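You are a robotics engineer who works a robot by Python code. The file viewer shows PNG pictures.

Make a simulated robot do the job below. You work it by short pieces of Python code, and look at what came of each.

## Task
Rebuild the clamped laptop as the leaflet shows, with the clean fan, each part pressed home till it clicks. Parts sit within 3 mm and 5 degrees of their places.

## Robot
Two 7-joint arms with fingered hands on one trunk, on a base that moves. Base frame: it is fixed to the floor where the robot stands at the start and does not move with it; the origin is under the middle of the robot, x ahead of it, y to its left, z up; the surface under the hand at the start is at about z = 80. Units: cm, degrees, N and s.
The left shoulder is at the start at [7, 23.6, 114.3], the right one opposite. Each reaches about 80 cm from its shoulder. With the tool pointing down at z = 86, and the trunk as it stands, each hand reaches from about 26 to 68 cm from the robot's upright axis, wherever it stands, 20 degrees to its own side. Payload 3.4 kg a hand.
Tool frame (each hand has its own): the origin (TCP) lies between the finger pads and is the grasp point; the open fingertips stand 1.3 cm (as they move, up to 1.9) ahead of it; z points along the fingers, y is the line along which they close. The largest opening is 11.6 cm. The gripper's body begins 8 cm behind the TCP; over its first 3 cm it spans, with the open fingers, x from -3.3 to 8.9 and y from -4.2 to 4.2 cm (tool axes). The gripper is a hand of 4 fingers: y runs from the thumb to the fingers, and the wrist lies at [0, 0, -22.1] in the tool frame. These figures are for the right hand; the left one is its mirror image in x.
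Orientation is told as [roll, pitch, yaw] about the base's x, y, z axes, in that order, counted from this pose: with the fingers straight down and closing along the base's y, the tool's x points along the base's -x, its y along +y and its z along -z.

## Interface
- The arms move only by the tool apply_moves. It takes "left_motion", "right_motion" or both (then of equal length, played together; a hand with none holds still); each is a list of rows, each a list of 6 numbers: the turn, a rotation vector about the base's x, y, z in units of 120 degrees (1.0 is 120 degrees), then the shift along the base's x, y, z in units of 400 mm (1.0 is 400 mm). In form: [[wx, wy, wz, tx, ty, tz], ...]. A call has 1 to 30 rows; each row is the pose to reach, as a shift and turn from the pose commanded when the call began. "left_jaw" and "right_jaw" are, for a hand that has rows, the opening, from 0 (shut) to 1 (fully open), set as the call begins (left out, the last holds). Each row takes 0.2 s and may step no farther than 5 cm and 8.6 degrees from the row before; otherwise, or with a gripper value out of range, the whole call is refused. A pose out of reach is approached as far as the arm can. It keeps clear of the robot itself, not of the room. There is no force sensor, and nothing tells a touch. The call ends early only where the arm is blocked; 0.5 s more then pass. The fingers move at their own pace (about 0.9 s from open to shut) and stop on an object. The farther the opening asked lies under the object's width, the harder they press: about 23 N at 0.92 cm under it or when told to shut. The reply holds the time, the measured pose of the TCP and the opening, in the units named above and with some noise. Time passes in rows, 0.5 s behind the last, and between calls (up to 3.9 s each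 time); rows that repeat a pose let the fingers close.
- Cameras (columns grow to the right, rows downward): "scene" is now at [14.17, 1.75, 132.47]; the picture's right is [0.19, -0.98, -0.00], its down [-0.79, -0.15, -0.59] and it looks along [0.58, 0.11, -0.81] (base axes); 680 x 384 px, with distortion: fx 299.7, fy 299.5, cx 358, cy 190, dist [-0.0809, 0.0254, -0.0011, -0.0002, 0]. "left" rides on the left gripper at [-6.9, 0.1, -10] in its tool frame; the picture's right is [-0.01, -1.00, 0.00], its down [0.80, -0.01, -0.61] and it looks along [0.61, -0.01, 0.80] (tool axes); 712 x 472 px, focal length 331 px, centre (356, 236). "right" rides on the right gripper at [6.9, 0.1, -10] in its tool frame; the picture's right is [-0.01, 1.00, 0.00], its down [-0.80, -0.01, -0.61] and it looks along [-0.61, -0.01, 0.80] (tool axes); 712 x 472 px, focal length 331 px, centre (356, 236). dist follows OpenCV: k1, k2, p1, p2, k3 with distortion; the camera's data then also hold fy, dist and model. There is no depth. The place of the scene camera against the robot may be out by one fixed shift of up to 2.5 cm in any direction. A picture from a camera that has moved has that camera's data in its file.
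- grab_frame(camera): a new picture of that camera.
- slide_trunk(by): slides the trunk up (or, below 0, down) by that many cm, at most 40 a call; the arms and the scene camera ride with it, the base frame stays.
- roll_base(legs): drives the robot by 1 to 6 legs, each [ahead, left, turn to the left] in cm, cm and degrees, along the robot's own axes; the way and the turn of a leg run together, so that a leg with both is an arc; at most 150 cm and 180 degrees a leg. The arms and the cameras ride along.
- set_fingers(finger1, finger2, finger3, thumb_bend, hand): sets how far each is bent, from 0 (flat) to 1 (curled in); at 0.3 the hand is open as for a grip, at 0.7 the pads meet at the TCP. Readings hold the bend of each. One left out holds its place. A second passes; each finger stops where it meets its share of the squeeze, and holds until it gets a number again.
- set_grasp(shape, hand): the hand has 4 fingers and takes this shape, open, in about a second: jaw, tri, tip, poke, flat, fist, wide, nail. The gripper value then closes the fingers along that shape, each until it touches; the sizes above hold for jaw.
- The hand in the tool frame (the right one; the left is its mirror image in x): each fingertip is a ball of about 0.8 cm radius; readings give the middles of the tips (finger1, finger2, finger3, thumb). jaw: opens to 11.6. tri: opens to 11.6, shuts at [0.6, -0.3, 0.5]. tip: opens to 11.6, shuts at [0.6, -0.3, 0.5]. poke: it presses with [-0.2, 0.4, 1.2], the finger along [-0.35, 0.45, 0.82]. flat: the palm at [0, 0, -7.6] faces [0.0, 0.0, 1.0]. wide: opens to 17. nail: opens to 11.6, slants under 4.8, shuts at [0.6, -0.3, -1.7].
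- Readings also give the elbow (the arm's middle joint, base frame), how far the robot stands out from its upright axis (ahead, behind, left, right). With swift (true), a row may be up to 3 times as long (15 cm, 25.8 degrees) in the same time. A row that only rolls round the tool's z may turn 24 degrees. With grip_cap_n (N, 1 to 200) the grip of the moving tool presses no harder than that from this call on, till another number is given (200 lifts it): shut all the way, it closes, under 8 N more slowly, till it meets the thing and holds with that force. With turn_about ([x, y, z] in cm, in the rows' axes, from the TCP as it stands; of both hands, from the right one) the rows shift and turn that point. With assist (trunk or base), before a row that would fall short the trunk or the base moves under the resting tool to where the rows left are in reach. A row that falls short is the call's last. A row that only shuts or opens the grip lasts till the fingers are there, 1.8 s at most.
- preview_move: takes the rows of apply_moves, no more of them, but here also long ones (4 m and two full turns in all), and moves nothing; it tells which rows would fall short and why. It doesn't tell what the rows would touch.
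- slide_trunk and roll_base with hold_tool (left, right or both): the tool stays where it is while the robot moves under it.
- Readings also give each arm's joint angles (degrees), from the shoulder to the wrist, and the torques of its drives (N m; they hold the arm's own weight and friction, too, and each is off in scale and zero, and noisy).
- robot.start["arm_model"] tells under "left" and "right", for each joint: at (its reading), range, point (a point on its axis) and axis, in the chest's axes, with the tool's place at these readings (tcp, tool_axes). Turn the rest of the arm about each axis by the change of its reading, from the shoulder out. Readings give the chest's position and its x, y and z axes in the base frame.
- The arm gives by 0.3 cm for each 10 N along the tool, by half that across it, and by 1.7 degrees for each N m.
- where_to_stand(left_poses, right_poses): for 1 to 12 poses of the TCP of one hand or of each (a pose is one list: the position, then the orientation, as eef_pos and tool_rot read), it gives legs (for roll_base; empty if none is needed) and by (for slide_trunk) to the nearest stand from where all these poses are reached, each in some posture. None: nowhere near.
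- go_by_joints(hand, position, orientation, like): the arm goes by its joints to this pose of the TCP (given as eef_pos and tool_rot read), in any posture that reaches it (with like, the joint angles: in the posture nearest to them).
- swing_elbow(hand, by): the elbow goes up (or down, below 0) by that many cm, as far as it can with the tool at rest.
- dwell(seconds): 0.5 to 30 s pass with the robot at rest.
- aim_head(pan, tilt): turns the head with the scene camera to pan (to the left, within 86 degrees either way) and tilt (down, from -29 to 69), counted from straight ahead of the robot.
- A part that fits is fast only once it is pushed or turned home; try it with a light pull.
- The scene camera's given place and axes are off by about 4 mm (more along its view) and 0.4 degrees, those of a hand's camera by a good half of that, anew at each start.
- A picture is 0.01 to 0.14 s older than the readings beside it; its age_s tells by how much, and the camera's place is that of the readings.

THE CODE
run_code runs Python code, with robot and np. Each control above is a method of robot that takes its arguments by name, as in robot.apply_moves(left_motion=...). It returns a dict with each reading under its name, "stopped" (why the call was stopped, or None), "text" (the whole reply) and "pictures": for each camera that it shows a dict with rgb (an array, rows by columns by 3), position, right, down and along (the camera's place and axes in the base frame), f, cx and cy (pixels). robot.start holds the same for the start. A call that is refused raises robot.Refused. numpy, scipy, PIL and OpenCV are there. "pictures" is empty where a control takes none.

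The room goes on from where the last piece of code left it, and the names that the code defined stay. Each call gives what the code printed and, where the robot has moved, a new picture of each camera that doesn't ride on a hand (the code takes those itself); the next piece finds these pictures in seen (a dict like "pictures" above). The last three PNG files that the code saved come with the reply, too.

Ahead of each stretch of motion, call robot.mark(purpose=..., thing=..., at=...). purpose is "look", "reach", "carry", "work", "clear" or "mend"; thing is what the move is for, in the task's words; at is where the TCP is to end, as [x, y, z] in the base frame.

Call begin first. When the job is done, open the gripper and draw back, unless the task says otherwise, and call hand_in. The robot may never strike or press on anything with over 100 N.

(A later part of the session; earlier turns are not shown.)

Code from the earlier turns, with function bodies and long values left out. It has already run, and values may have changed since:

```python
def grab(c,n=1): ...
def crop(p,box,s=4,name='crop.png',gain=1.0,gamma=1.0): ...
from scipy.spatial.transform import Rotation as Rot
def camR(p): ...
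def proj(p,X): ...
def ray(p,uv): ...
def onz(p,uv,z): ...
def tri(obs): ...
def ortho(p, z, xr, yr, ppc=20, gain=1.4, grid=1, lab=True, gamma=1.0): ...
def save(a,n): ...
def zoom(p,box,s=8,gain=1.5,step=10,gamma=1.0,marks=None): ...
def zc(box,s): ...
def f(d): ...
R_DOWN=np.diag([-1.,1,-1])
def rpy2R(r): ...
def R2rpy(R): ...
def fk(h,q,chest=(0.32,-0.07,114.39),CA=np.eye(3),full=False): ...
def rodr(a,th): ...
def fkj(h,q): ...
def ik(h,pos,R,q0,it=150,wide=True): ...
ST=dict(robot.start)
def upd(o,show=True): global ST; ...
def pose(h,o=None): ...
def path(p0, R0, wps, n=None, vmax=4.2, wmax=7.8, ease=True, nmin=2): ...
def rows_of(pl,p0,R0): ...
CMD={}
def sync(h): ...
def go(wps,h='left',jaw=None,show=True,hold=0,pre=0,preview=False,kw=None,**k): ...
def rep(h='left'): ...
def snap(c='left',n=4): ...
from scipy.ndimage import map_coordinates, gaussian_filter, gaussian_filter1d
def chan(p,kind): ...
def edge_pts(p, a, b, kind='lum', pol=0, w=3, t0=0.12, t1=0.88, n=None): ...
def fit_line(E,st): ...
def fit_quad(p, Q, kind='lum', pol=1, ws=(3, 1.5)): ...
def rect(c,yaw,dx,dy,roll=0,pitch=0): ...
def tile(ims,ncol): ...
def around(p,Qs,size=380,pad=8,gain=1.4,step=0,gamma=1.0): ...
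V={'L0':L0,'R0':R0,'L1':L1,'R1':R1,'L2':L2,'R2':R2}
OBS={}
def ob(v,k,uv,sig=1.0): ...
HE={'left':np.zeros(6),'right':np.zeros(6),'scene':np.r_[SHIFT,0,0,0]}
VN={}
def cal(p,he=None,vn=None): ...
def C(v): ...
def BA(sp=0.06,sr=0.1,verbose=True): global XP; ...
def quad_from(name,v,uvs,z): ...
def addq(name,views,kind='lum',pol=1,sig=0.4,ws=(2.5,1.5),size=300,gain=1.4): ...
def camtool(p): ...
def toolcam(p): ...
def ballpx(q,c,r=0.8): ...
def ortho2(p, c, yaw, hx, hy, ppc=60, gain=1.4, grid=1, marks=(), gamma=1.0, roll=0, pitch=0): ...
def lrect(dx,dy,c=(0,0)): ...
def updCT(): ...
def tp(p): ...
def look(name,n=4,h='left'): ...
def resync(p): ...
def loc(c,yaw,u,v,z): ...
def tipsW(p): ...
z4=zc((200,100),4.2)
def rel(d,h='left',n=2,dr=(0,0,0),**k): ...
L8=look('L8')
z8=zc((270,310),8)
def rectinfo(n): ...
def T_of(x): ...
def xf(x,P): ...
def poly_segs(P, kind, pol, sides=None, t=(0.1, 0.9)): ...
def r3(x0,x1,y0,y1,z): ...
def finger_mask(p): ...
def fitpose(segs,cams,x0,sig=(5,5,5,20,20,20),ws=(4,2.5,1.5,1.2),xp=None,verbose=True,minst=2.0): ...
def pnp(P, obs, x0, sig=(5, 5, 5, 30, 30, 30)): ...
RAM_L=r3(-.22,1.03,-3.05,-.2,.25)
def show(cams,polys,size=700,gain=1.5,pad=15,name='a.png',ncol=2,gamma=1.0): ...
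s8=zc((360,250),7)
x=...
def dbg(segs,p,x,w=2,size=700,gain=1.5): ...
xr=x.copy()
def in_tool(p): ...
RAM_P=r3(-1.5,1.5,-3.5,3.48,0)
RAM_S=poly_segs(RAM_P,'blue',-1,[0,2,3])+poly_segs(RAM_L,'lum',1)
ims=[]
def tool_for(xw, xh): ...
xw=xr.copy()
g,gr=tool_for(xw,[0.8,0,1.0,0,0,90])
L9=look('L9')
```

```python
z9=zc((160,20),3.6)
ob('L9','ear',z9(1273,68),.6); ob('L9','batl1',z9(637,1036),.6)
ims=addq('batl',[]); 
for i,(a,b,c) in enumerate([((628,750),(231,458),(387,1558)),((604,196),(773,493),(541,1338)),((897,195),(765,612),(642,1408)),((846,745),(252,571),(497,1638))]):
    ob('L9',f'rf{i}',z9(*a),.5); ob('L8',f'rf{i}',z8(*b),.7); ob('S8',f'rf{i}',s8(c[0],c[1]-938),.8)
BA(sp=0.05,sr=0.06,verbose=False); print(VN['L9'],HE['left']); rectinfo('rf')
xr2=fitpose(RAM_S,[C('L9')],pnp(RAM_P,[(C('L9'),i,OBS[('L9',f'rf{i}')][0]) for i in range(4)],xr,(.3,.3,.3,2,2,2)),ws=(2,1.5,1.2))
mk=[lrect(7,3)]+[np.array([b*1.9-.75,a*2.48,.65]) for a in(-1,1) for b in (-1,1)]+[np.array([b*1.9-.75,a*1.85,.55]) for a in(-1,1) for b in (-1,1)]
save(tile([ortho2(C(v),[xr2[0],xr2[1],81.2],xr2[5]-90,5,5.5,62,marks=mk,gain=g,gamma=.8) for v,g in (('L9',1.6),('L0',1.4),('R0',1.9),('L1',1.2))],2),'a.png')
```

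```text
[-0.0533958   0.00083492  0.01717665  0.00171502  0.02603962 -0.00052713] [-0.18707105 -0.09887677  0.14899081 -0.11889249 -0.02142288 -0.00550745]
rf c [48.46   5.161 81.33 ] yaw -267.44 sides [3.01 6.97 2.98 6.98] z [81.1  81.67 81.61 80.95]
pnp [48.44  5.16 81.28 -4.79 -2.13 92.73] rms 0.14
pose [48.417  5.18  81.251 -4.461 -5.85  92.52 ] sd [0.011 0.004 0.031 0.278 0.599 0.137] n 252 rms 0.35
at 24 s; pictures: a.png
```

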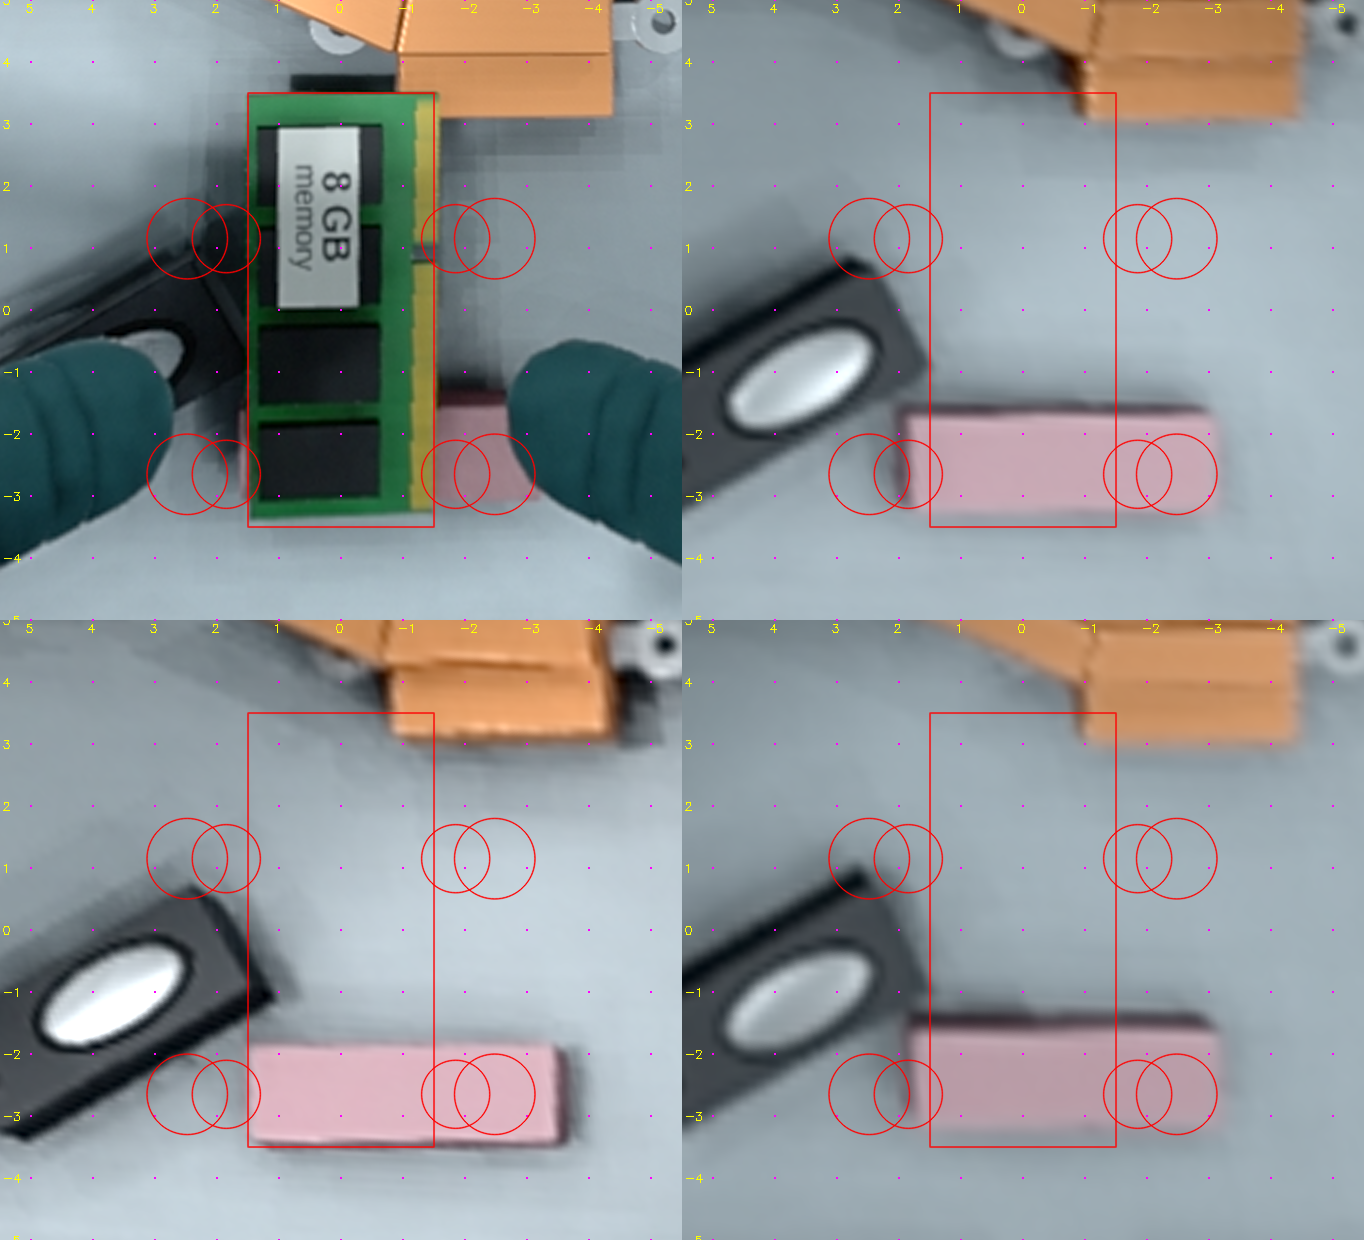

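```python
def tpc(v):
    # tool pose from the calibrated camera pose of view v
    q=C(v); c=toolcam(V[v]); R=(camR(c).T@camR(q)).T
    return q['position']-R@c['position'],R
xw=np.array([48.44,5.16,81.29,-4.7,-2.3,92.6])
g,gr=tool_for(xw,[0.4,0,1.0,0,0,90]); print(g,gr,tpc('L9')[0],R2rpy(tpc('L9')[1]))
CMD['left']=tpc('L9')
robot.mark(purpose='mend',thing='memory module',at=list(g))
go([(g+[-.05,0,1.6],gr),(g,gr)],vmax=1.2)
L10=look('L10')
def inhand(nm,segs,x0,polys,ws=(5,3,2,1.5),sig=(1,1,1,5,5,5),box=(240,100,480,340),s=5,out='a.png',gain=2.0):
    q=in_tool(V[nm]); y=fitpose(segs,[q],x0,ws=ws,sig=sig)
    print(nm,'tips in part frame',((V[nm]['tips']@R_DOWN-y[:3])@T_of(y)[0]).round(2).tolist())
    save(zoom(q,box,s,gain,20,marks=[proj(q,xf(y,P)) for P in polys],gamma=.85),out); return y
y=inhand('L10',RAM_S,[0.4,0,1.0,0,0,90],[RAM_P,RAM_L])
```

```text
[48.12173555  5.18690245 80.26141651] [ 2.30775173 -4.69620515  2.41095705] [47.3591718   5.29231388 84.68273768] [ 0.33978377 -4.43400074  2.25286382]
t 25.8 stop None | pos [48.3, 5.26, 80.5] [2.4, -4.7, 2.0] err [0.18 0.07 0.24] w 3.38 
   q [93.0, 38.5, -116.2, 119.9, -105.8, 69.7, -3.0] tau [7.24, -0.01, 4.46, 1.78, 0.04, -0.49, -0.25] 
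   bend [0.62, 0.62, 0.62, 0.48] tips [[-1.97, 2.51, -1.67], [1.89, 2.34, -1.78], [1.94, -2.39, -1.66], [-1.84, -2.47, -1.67]]
L10 cam-derived tcp [48.24  5.16 80.51] [ 2.34 -4.8   2.08] cmd [48.12  5.19 80.26] [ 2.31 -4.7   2.41]
pose [ 0.161 -0.053  0.81   0.368 -2.013 90.672] sd [0.011 0.004 0.016 0.146 0.399 0.128] n 307 rms 0.31
L10 tips in part frame [[2.57, -1.83, 0.78], [2.45, 2.03, 0.87], [-2.28, 2.13, 0.92], [-2.41, -1.64, 0.96]]
at 26 s; pictures: scene, a.png
```

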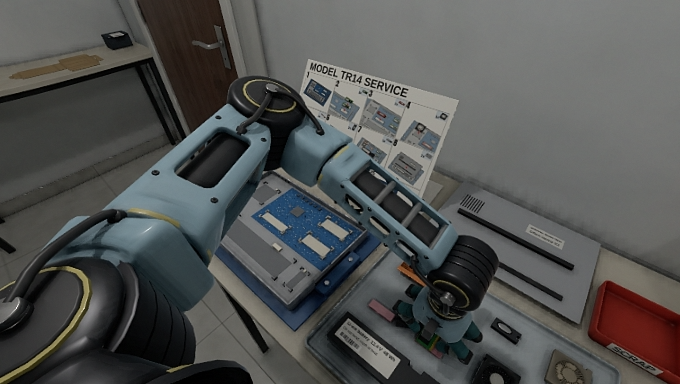

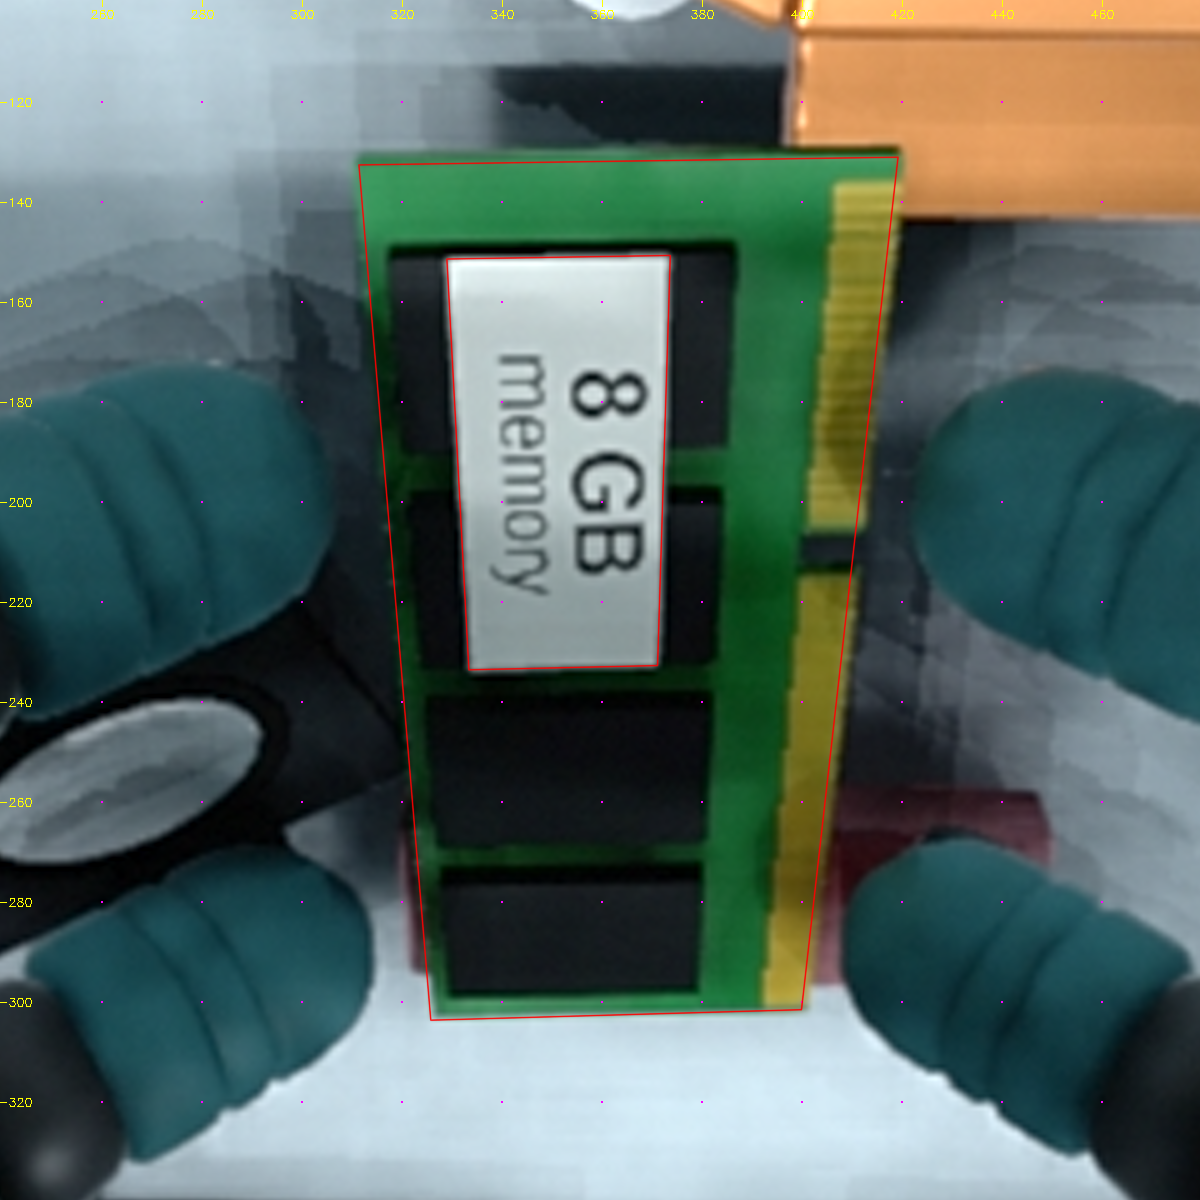

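```python
rel([-0.2,0,-0.3],n=1)
rel([0,0,0],n=3,jaw=0,kw=dict(grip_cap_n=5))
L11=look('L11')
y=inhand('L11',RAM_S,y+[.1,0,.2,0,0,0],[RAM_P,RAM_L])
```

```text
t 26.7 stop None | pos [48.05, 5.27, 80.5] [2.4, -4.7, 2.2] err [0.13 0.08 0.54] w 3.36 
   q [92.9, 38.4, -116.3, 120.0, -106.0, 69.7, -2.8] tau [6.01, -0.18, 3.25, 1.44, -0.23, -0.42, -0.28] 
   bend [0.62, 0.63, 0.62, 0.48] tips [[-1.97, 2.51, -1.67], [1.86, 2.28, -1.76], [2.01, -2.38, -1.73], [-1.84, -2.47, -1.67]]
t 28.5 stop None | pos [48.08, 5.12, 80.24] [2.0, -4.9, 2.2] err [ 0.16 -0.07  0.28] w 2.15 
   q [92.7, 38.5, -116.4, 120.2, -106.4, 69.4, -2.6] tau [7.27, 0.63, 3.33, 2.21, 0.09, 0.28, -0.26] 
   bend [0.67, 0.69, 0.69, 0.48] tips [[-1.9, 1.87, -1.85], [1.81, 1.76, -1.8], [1.88, -1.75, -1.82], [-1.91, -1.55, -1.85]]
L11 cam-derived tcp [48.01  5.22 80.27] [ 2.11 -4.77  2.15] cmd [47.92  5.19 79.96] [ 2.31 -4.7   2.41]
pose [ 0.318  0.031  0.935  0.645 -4.497 86.674] sd [0.019 0.004 0.027 0.222 0.53  0.166] n 122 rms 0.74
L11 tips in part frame [[1.99, -1.46, 0.78], [1.67, 2.23, 0.71], [-1.83, 2.1, 1.01], [-1.41, -1.67, 1.05]]
at 29 s; pictures: scene, a.png
```

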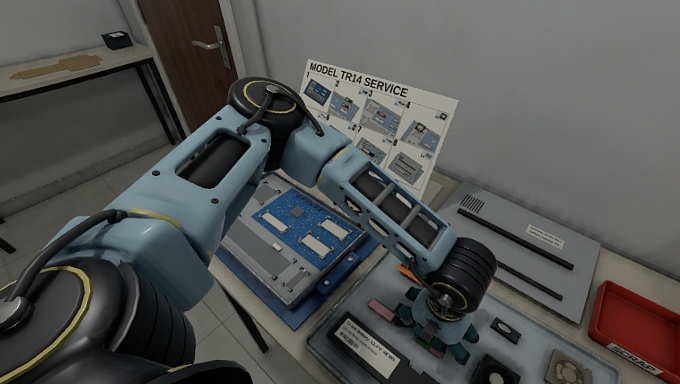

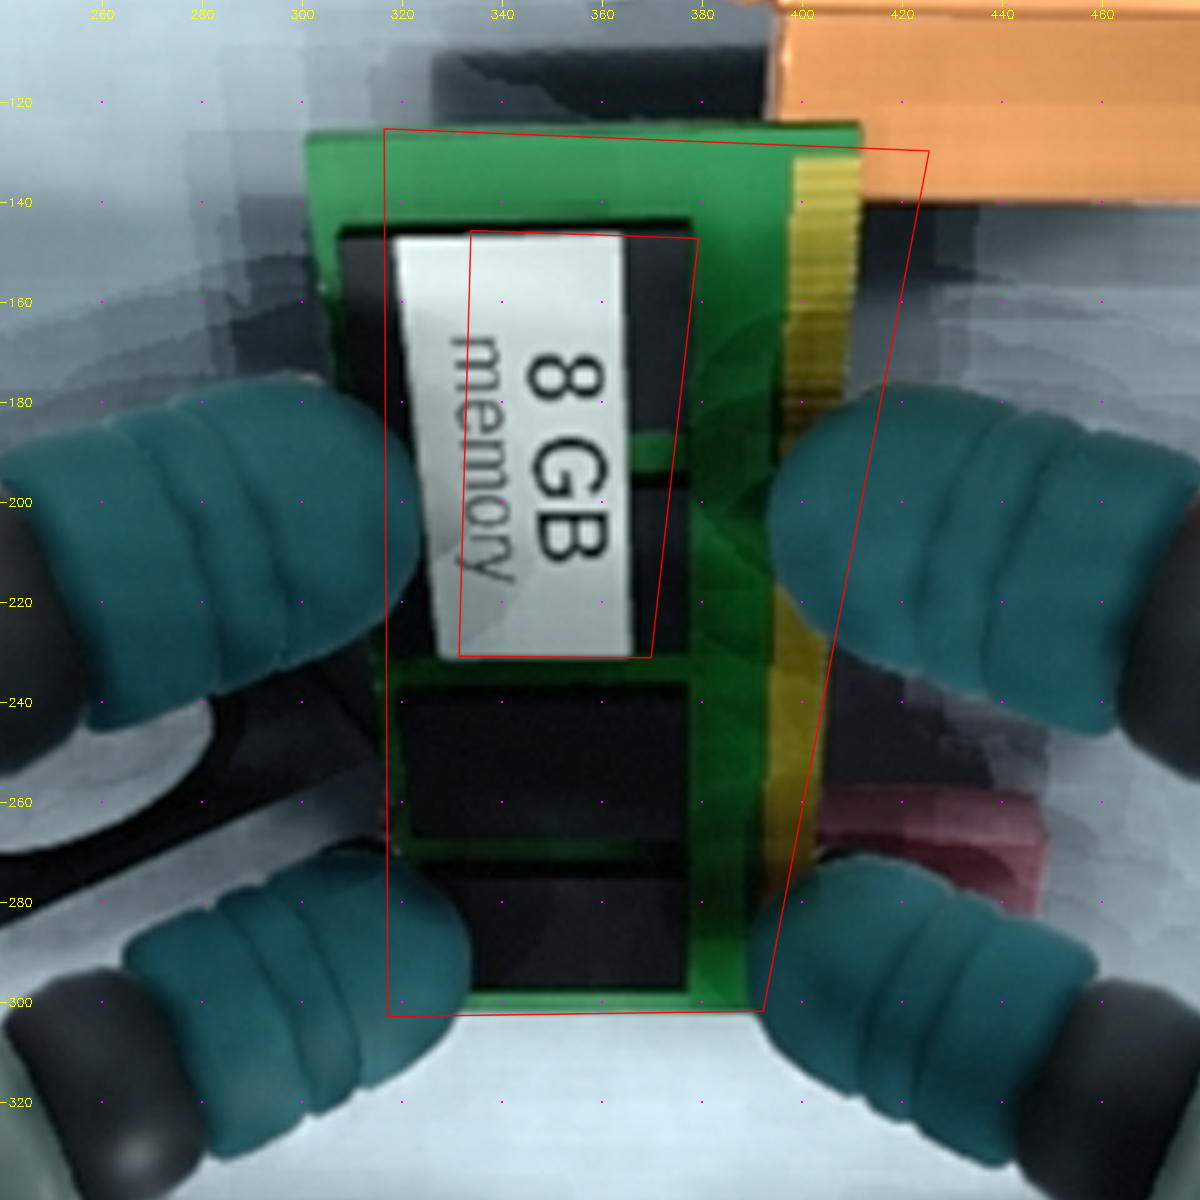

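```python
def search_pose(segs,q,x0,rng=(.5,.5,0,0,0,4),n=(9,9,1,1,1,7)):
    # coarse search on summed signed gradients
    import itertools
    best=None; G={}
    for s_ in segs:
        if s_[2] not in G:
            a=gaussian_filter(chan(q,s_[2]),1.5); G[s_[2]]=(np.gradient(a,axis=1),np.gradient(a,axis=0))
    Ps=[s_[0]+np.outer(np.linspace(s_[4][0],s_[4][1],12),s_[1]-s_[0]) for s_ in segs]; A=np.vstack(Ps)
    for d in itertools.product(*[np.linspace(-r_,r_,k) if k>1 else [0] for r_,k in zip(rng,n)]):
        x=np.array(x0,float)+d; U=proj(q,xf(x,A)).reshape(len(segs),12,2); sc=0
        for s_,u in zip(segs,U):
            t=u[-1]-u[0]; t/=np.linalg.norm(t)+1e-9; gx,gy=G[s_[2]]; c=[u[:,1],u[:,0]]
            g=map_coordinates(gx,c,order=1)*t[1]-map_coordinates(gy,c,order=1)*t[0]
            sc+=np.minimum(np.abs(g) if s_[3]==0 else g*s_[3],15).sum()
        if best is None or sc>best[0]: best=(sc,x)
    return best[1]
def inhand(nm,segs,x0,polys,ws=(4,2.5,1.5,1.2),sig=(1,1,1,5,5,5),box=(240,100,480,340),s=4,out='a.png',gain=2.0,search=True,**k):
    q=in_tool(V[nm]); x1=search_pose(segs,q,x0,**k) if search else x0
    y=fitpose(segs,[q],x1,ws=ws,sig=sig)
    print(nm,'tips in part frame',((V[nm]['tips']@R_DOWN-y[:3])@T_of(y)[0]).round(2).tolist())
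    save(zoom(q,box,s,gain,20,marks=[proj(q,xf(y,P)) for P in polys],gamma=.85),out); return y
y=inhand('L11',RAM_S,[.3,0,1,0,0,90],[RAM_P,RAM_L])
```

```text
pose [ 0.323  0.132  0.93   0.659  1.094 92.362] sd [0.01  0.004 0.015 0.14  0.399 0.121] n 212 rms 0.33
L11 tips in part frame [[1.65, -1.64, 0.97], [1.7, 2.07, 0.88], [-1.81, 2.29, 0.83], [-1.76, -1.51, 0.9]]
at 29 s; pictures: a.png
```

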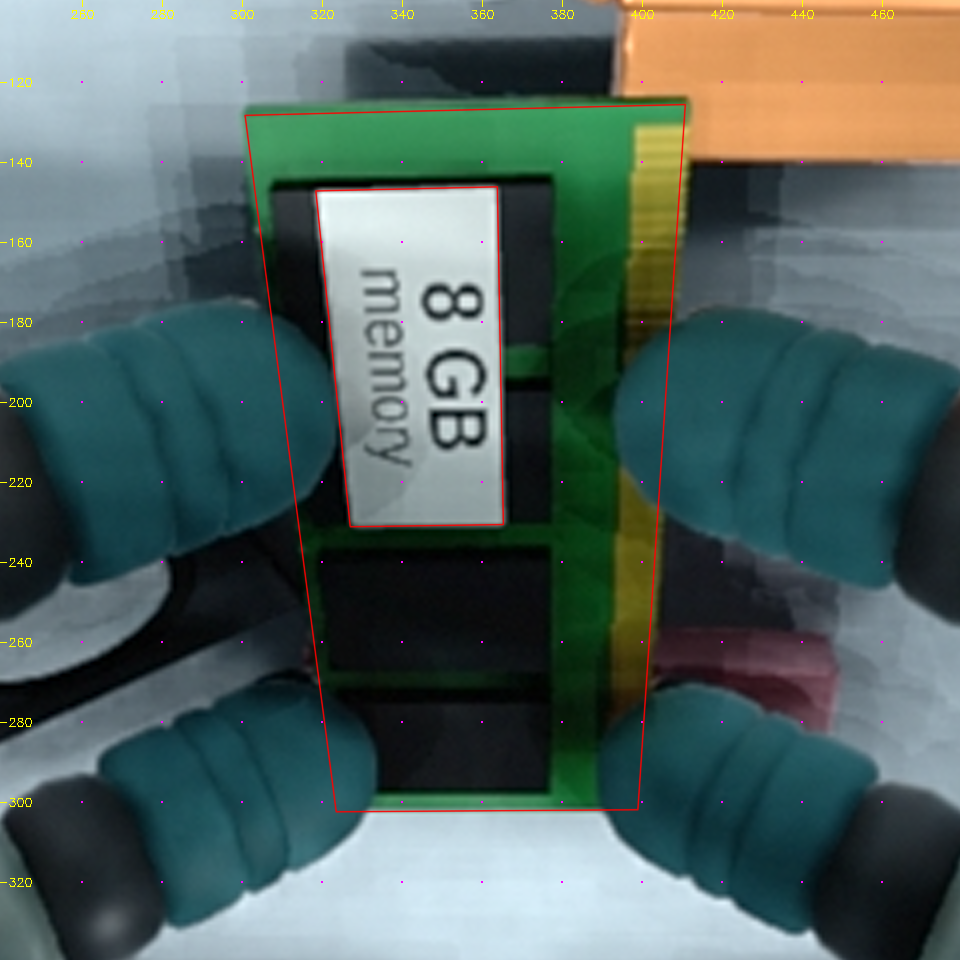

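```python
robot.mark(purpose='carry',thing='memory module',at=[48,5.2,82.4])
rel([0,0,2.4],n=4)
L12=look('L12')
y=inhand('L12',RAM_S,y,[RAM_P,RAM_L])
```

```text
t 29.9 stop None | pos [47.99, 5.29, 82.51] [2.2, -4.7, 2.1] err [0.07 0.1  0.15] w 1.12 
   q [95.2, 40.0, -114.6, 122.4, -103.6, 71.7, -3.2] tau [8.7, -0.12, 5.56, 1.73, 0.1, -0.13, -0.28] 
   bend [0.71, 0.73, 0.73, 0.48] tips [[-1.89, 1.52, -1.81], [1.94, 1.32, -1.77], [1.93, -1.2, -1.73], [-1.89, -1.28, -1.81]]
L12 cam-derived tcp [48.07  5.23 82.61] [ 2.16 -4.78  2.18] cmd [47.92  5.19 82.36] [ 2.31 -4.7   2.41]
pose [ 0.925  0.111  1.067  2.235  4.002 91.891] sd [0.016 0.004 0.024 0.836 0.639 0.131] n 105 rms 0.44
L12 tips in part frame [[1.32, -0.98, 0.88], [1.25, 2.85, 0.68], [-1.26, 2.92, 0.46], [-1.47, -0.89, 0.68]]
at 30 s; pictures: scene, a.png
```

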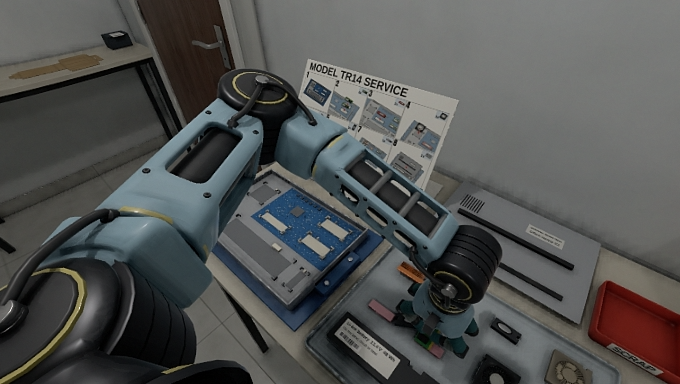

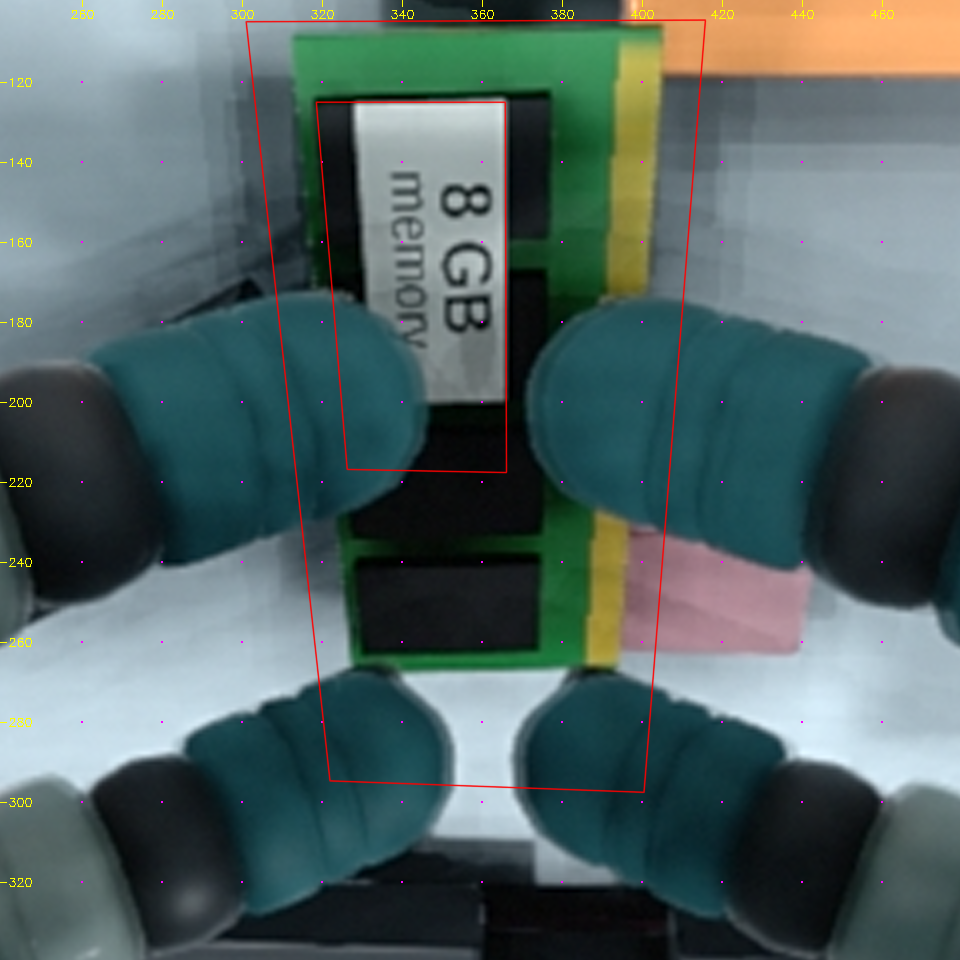

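```python
L13=look('L13')
xr3=fitpose(RAM_S,[C('L13')],search_pose(RAM_S,C('L13'),[48.4,5.3,81.25,-4.5,-1,93]),sig=(1,1,1,2,2,3))
mk=[lrect(7,3)]+[np.array([1.8,a*2.5,.8]) for a in(-1,1)]
save(tile([ortho2(C('L13'),[xr3[0],xr3[1],81.2],xr3[5]-90,5,5.5,62,marks=mk,gain=1.8,gamma=.7),ortho2(C('L11'),[xr3[0],xr3[1],81.2],xr3[5]-90,5,5.5,62,marks=mk,gain=1.8,gamma=.7)],2),'a.png')
# heights in the laptop by plane sweep
def sweep(views,c,yaw,hx,hy,zs,ppc=25):
    out=[]
    for z in zs:
        I=[ortho2(C(v),[c[0],c[1],z],yaw,hx,hy,ppc,1,0).astype(np.float32).mean(2) for v in views]
        I=[gaussian_filter(i,1.5)-gaussian_filter(i,8) for i in I]; I=[(i-i.mean())/i.std() for i in I]
        out.append(np.mean([(I[a]*I[b]).mean() for a in range(len(I)) for b in range(a)]))
    return zs[int(np.argmax(out))],max(out)
zs=np.arange(80.8,82.8,.04)
print('board',sweep(['L0','L1','L8'],[49.65,33.6],2.7,.9,2.2,zs),sweep(['L0','L1','L8'],[55.2,33.7],2.7,.7,2.2,zs),sweep(['L0','L1','L8'],[44.2,33.3],2.7,.5,2.2,zs))
save(tile([ortho2(C(v),[49.63,33.56,z],2.7,5.6,4.6,60,gain=1.3,marks=[lrect(3,6.96,(2.953,0)),lrect(3,6.96,(-2.953,0))]) for z in (82.1,82.4) for v in ('L8','L0','L1')],3),'b.png')
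```

```text
L13 cam-derived tcp [48.06  5.23 82.6 ] [ 2.16 -4.77  2.17] cmd [47.92  5.19 82.36] [ 2.31 -4.7   2.41]
pose [48.343  5.356 81.353 -4.079 -3.561 94.048] sd [0.01  0.004 0.023 0.187 0.584 0.12 ] n 199 rms 0.34
board (np.float64(81.88000000000017), np.float32(0.8783937)) (np.float64(81.84000000000016), np.float32(0.45619607)) (np.float64(81.88000000000017), np.float32(0.88554454))
at 30 s; pictures: a.png, b.png
```

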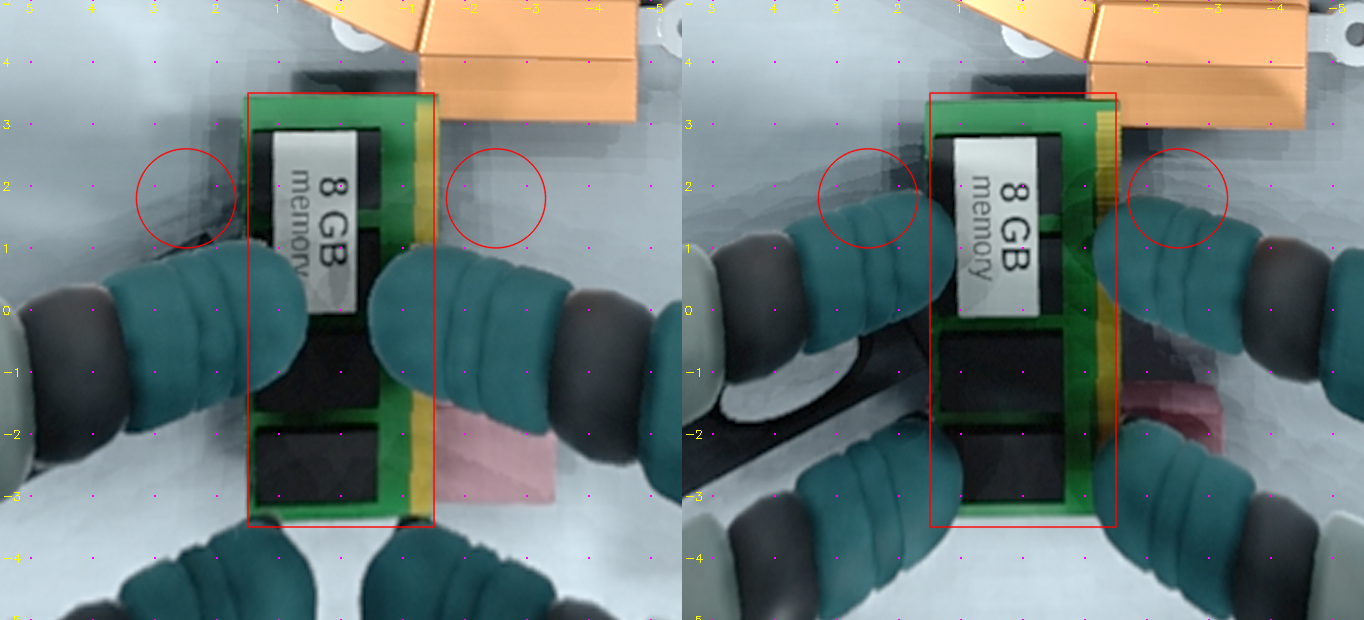

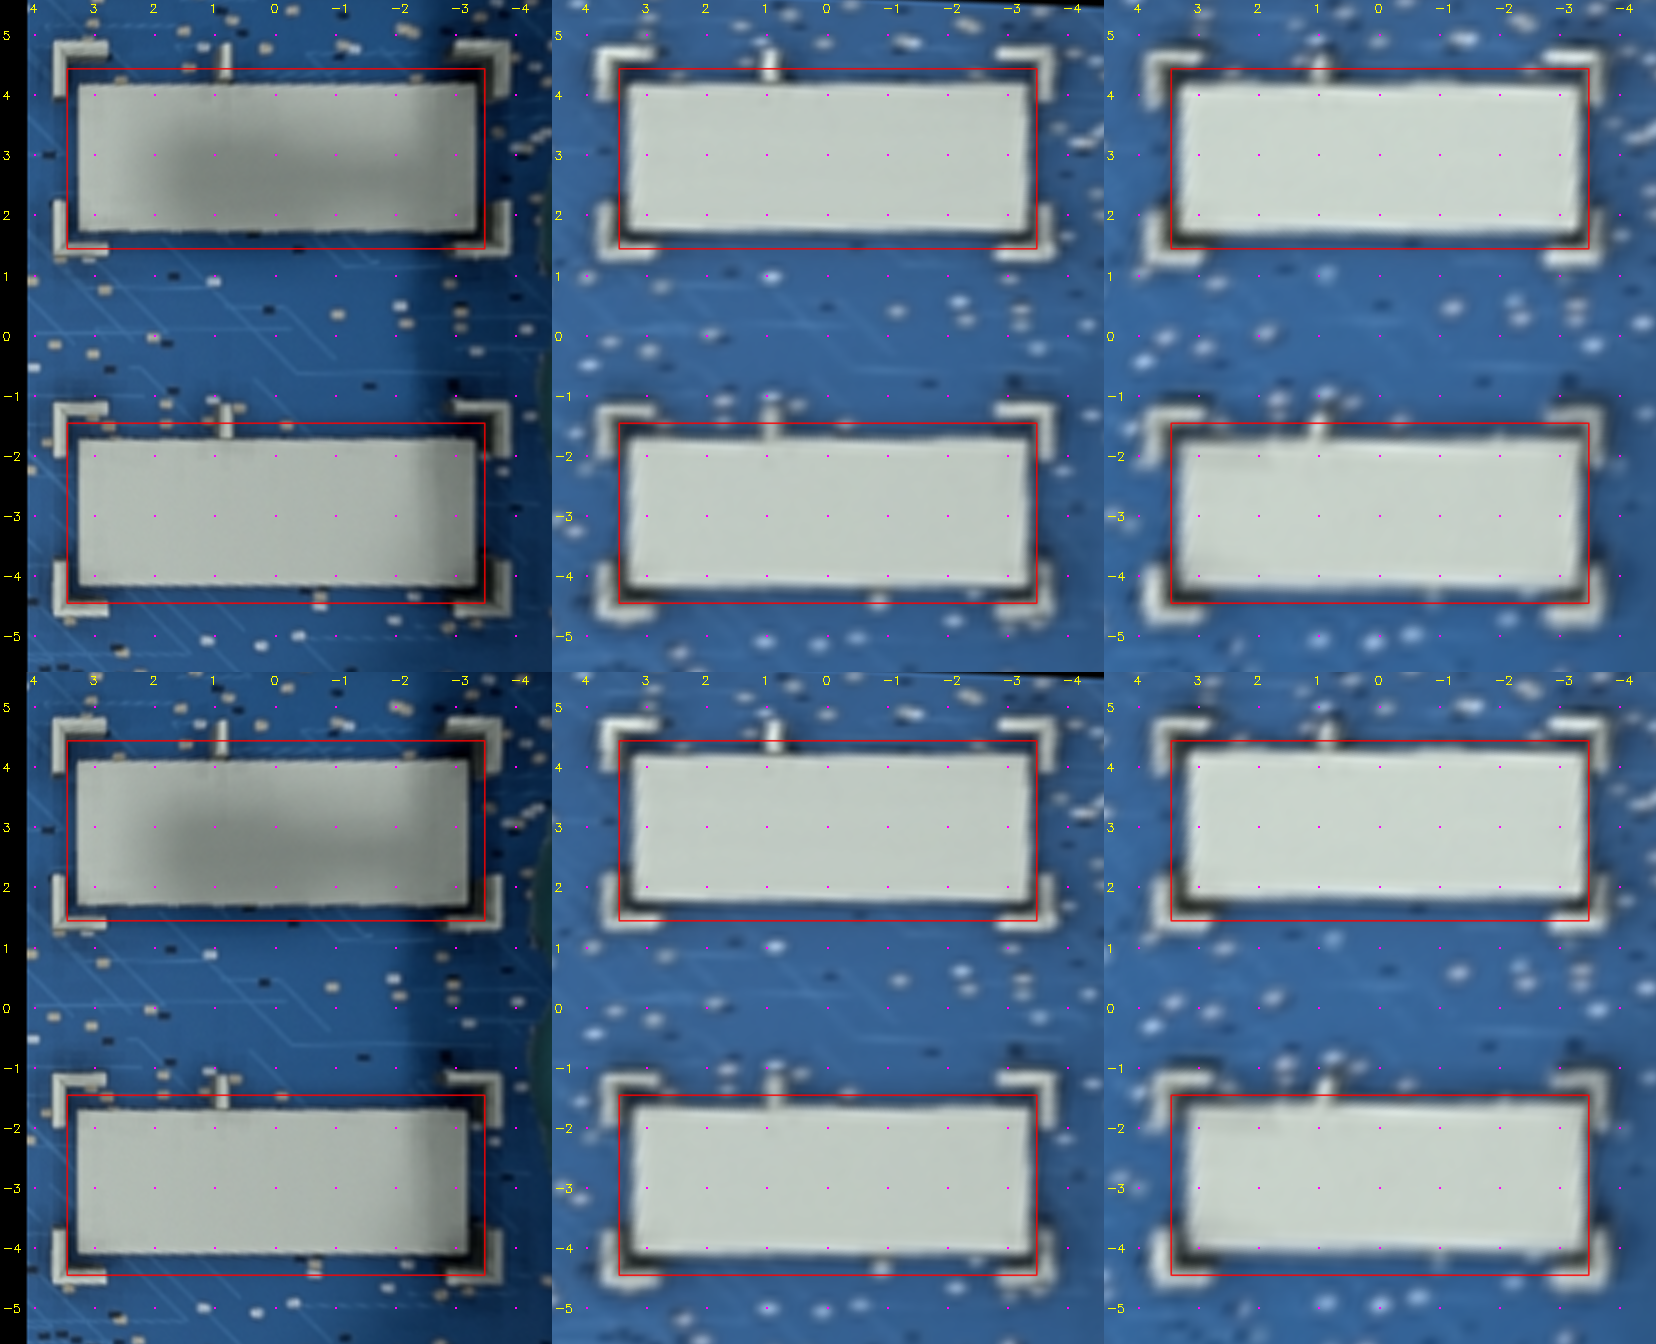

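```python
xw=np.array([48.35,5.36,81.34,-4.2,-2.5,94.0])
g,gr=tool_for(xw,[0.05,0,-0.7,0,0,90]); print(g,gr)
CMD['left']=tpc('L13')
robot.mark(purpose='mend',thing='memory module',at=list(g))
go([(g+[0,0,1.9],gr)],n=2,kw=dict(grip_cap_n=10))
upd(robot.set_fingers(finger1=0.55,thumb_bend=0.55,finger2=0.15,finger3=0.15,hand='left'),False); rep()
L14=look('L14'); print(tipsW(L14).round(2))
save(zoom(L14,(0,0,712,472),2,gain=1.6,step=50),'a.png')
```

```text
[48.25122694  5.3227273  82.03379725] [ 2.50672331 -4.19599537  3.81647035]
t 31.2 stop None | pos [48.14, 5.45, 83.79] [2.7, -4.2, 3.7] err [-0.11  0.13 -0.14] w 0.02 
   q [96.4, 40.2, -113.3, 122.4, -101.1, 73.6, -2.6] tau [9.09, 0.3, 6.22, 1.67, 0.16, -0.06, -0.25] 
   bend [0.76, 0.76, 0.77, 0.57] tips [[-1.86, 0.69, -1.79], [1.83, 0.57, -1.67], [1.9, -0.51, -1.7], [-1.89, -0.23, -1.82]]
t 32.6 stop None | pos [48.14, 5.44, 83.83] [2.7, -4.2, 3.7] err [-0.11  0.12 -0.1 ] w 1.44 
   q [96.4, 40.2, -113.2, 122.4, -101.0, 73.7, -2.6] tau [8.84, 0.25, 5.99, 1.8, 0.07, -0.15, -0.27] 
   bend [0.72, 0.62, 0.63, 0.55] tips [[-1.86, 0.97, -1.0], [1.88, 2.29, -0.73], [1.87, -2.23, -0.88], [-1.91, -1.83, -0.29]]
L14 cam-derived tcp [48.24  5.41 83.7 ] [ 2.77 -4.33  3.71] cmd [48.25  5.32 83.93] [ 2.51 -4.2   3.82]
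[[49.95  6.44 84.89]
 [46.16  7.53 84.4 ]
 [46.47  3.02 84.33]
 [50.25  3.69 84.05]]
at 33 s; pictures: scene, a.png
```

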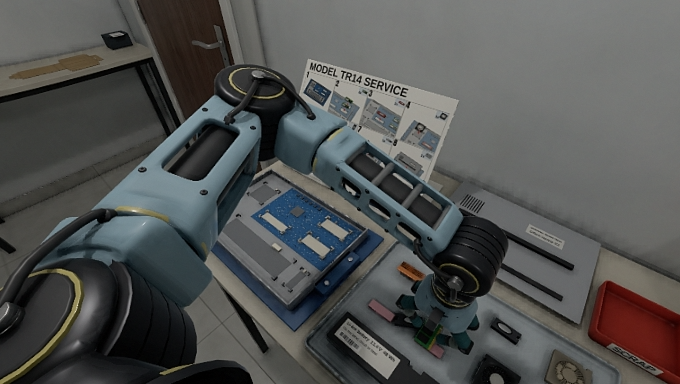

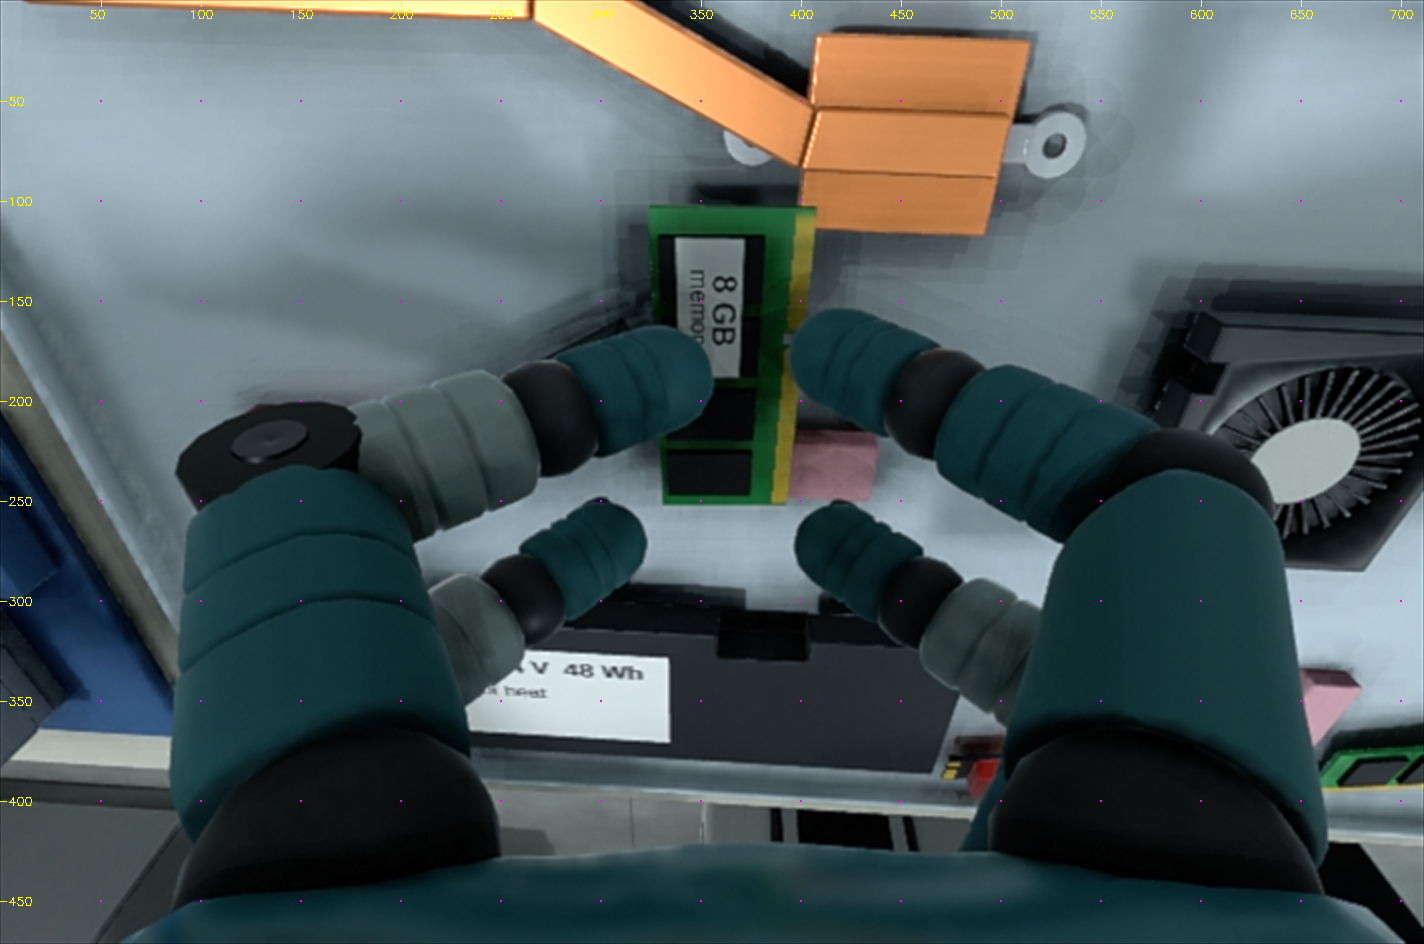

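```python
print(ST['text'])
p=grab('left',1); save(zoom(p,(0,0,712,472),2,gain=1.6,step=50),'a.png')
```

```text
t: 32.6
left_eef_pos: [48.14, 5.44, 83.83]
left_tool_rot: [2.7, -4.2, 3.7]
left_width: 1.44
left_shape: fingers
left_bend: [0.72, 0.62, 0.63, 0.55]
left_fingertips: [[-1.86, 0.97, -1.0], [1.88, 2.29, -0.73], [1.87, -2.23, -0.88], [-1.91, -1.83, -0.29]]
left_joint angles: [96.4, 40.2, -113.2, 122.4, -101.0, 73.7, -2.6]
left_joint torques: [8.84, 0.25, 5.99, 1.8, 0.07, -0.15, -0.27]
left_elbow: [39.58, 32.68, 115.71]
right_eef_pos: [42.98, -41.13, 94.11]
right_tool_rot: [-0.1, 0.0, 87.9]
right_width: 11.59
right_shape: jaw
right_bend: [0.3, 0.3, 0.3, 0.3]
right_fingertips: [[1.91, 6.66, 0.51], [-1.9, 6.61, 0.46], [-1.98, -6.53, 0.45], [1.95, -6.61, 0.54]]
right_joint angles: [82.1, 95.5, -78.8, 134.7, -87.3, 91.8, 41.5]
right_joint torques: [3.15, 1.86, 5.27, -0.14, -0.05, -0.01, -0.03]
right_elbow: [17.39, -57.77, 115.32]
trunk travel left (down, up): [-65.0, 29.0]
robot x, y, heading: [10.24, -6.67, 0.2]
stands out: [46.8, 26.3, 46.1, 57.7]
chest position: [10.22, -7.11, 114.71]
chest axes: [[1.0, 0.002, -0.002], [-0.002, 1.0, 0.0008], [0.002, -0.0008, 1.0]]
head pan, tilt: [41.9, 42.1]
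at 33 s; pictures: a.png
```

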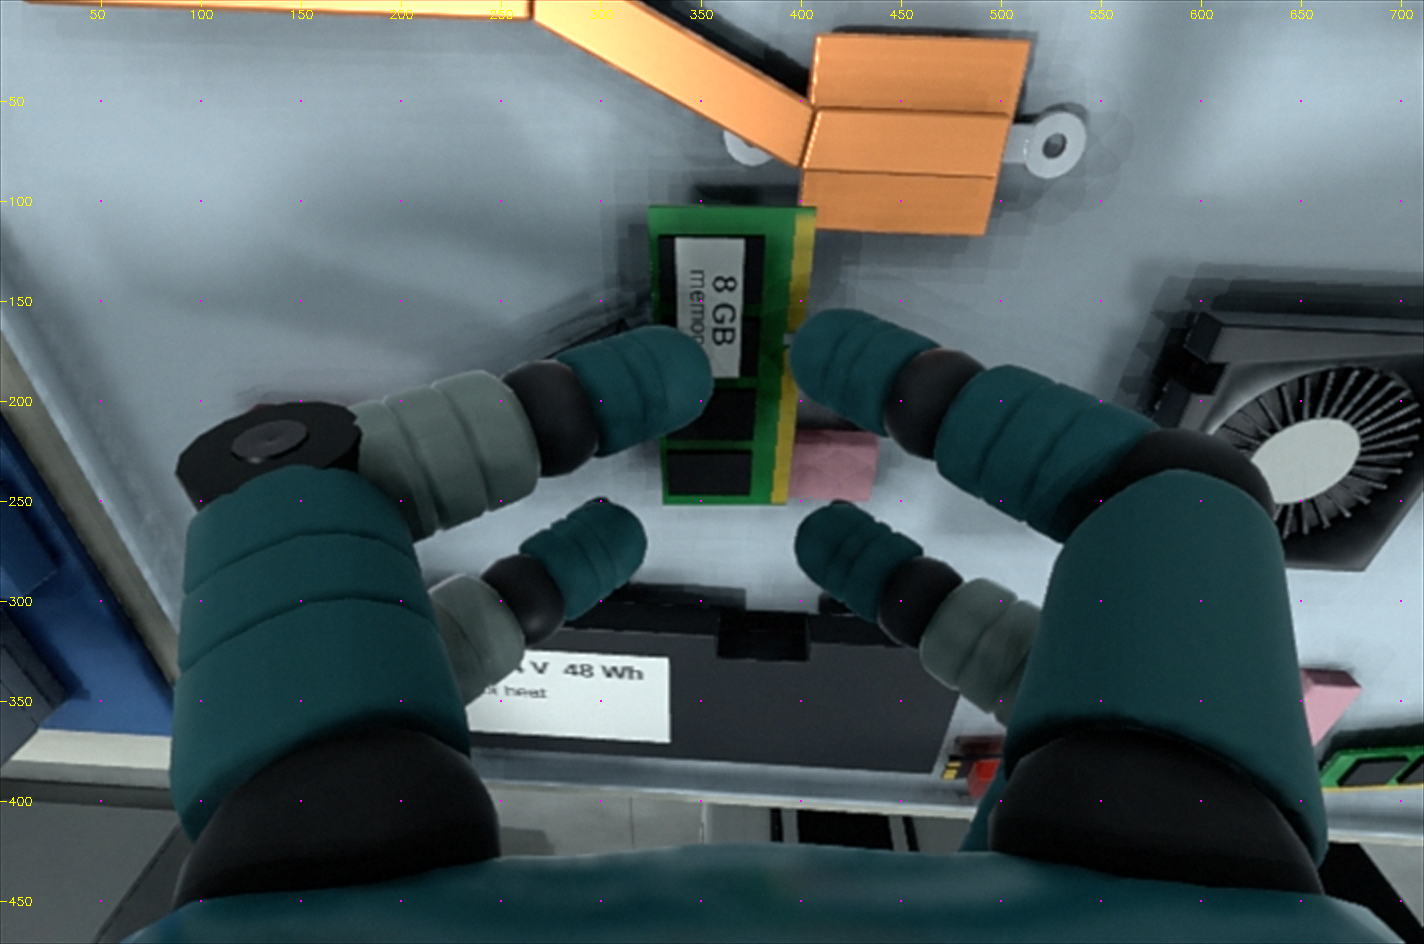

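```python
upd(robot.set_fingers(finger1=0.55,thumb_bend=0.55,finger2=0.15,finger3=0.15,hand='left'),False); rep()
L15=look('L15'); print(tipsW(L15).round(2))
save(zoom(L15,(0,0,712,472),2,gain=1.6,step=50),'a.png')
```

```text
t 34.1 stop None | pos [48.14, 5.44, 83.83] [2.7, -4.2, 3.7] err [-0.11  0.12 -0.1 ] w 3.2 
   q [96.4, 40.2, -113.2, 122.4, -101.0, 73.7, -2.6] tau [8.53, 0.2, 5.79, 1.96, 0.07, -0.16, -0.23] 
   bend [0.66, 0.53, 0.53, 0.55] tips [[-1.96, 1.7, -0.33], [1.79, 3.28, -0.29], [1.91, -3.31, -0.31], [-1.94, -3.0, 0.34]]
L15 cam-derived tcp [48.24  5.41 83.71] [ 2.76 -4.33  3.71] cmd [48.25  5.32 83.93] [ 2.51 -4.2   3.82]
[[50.05  7.22 84.27]
 [46.21  8.55 84.02]
 [46.54  1.97 83.72]
 [50.39  2.57 83.37]]
at 34 s; pictures: scene, a.png
```

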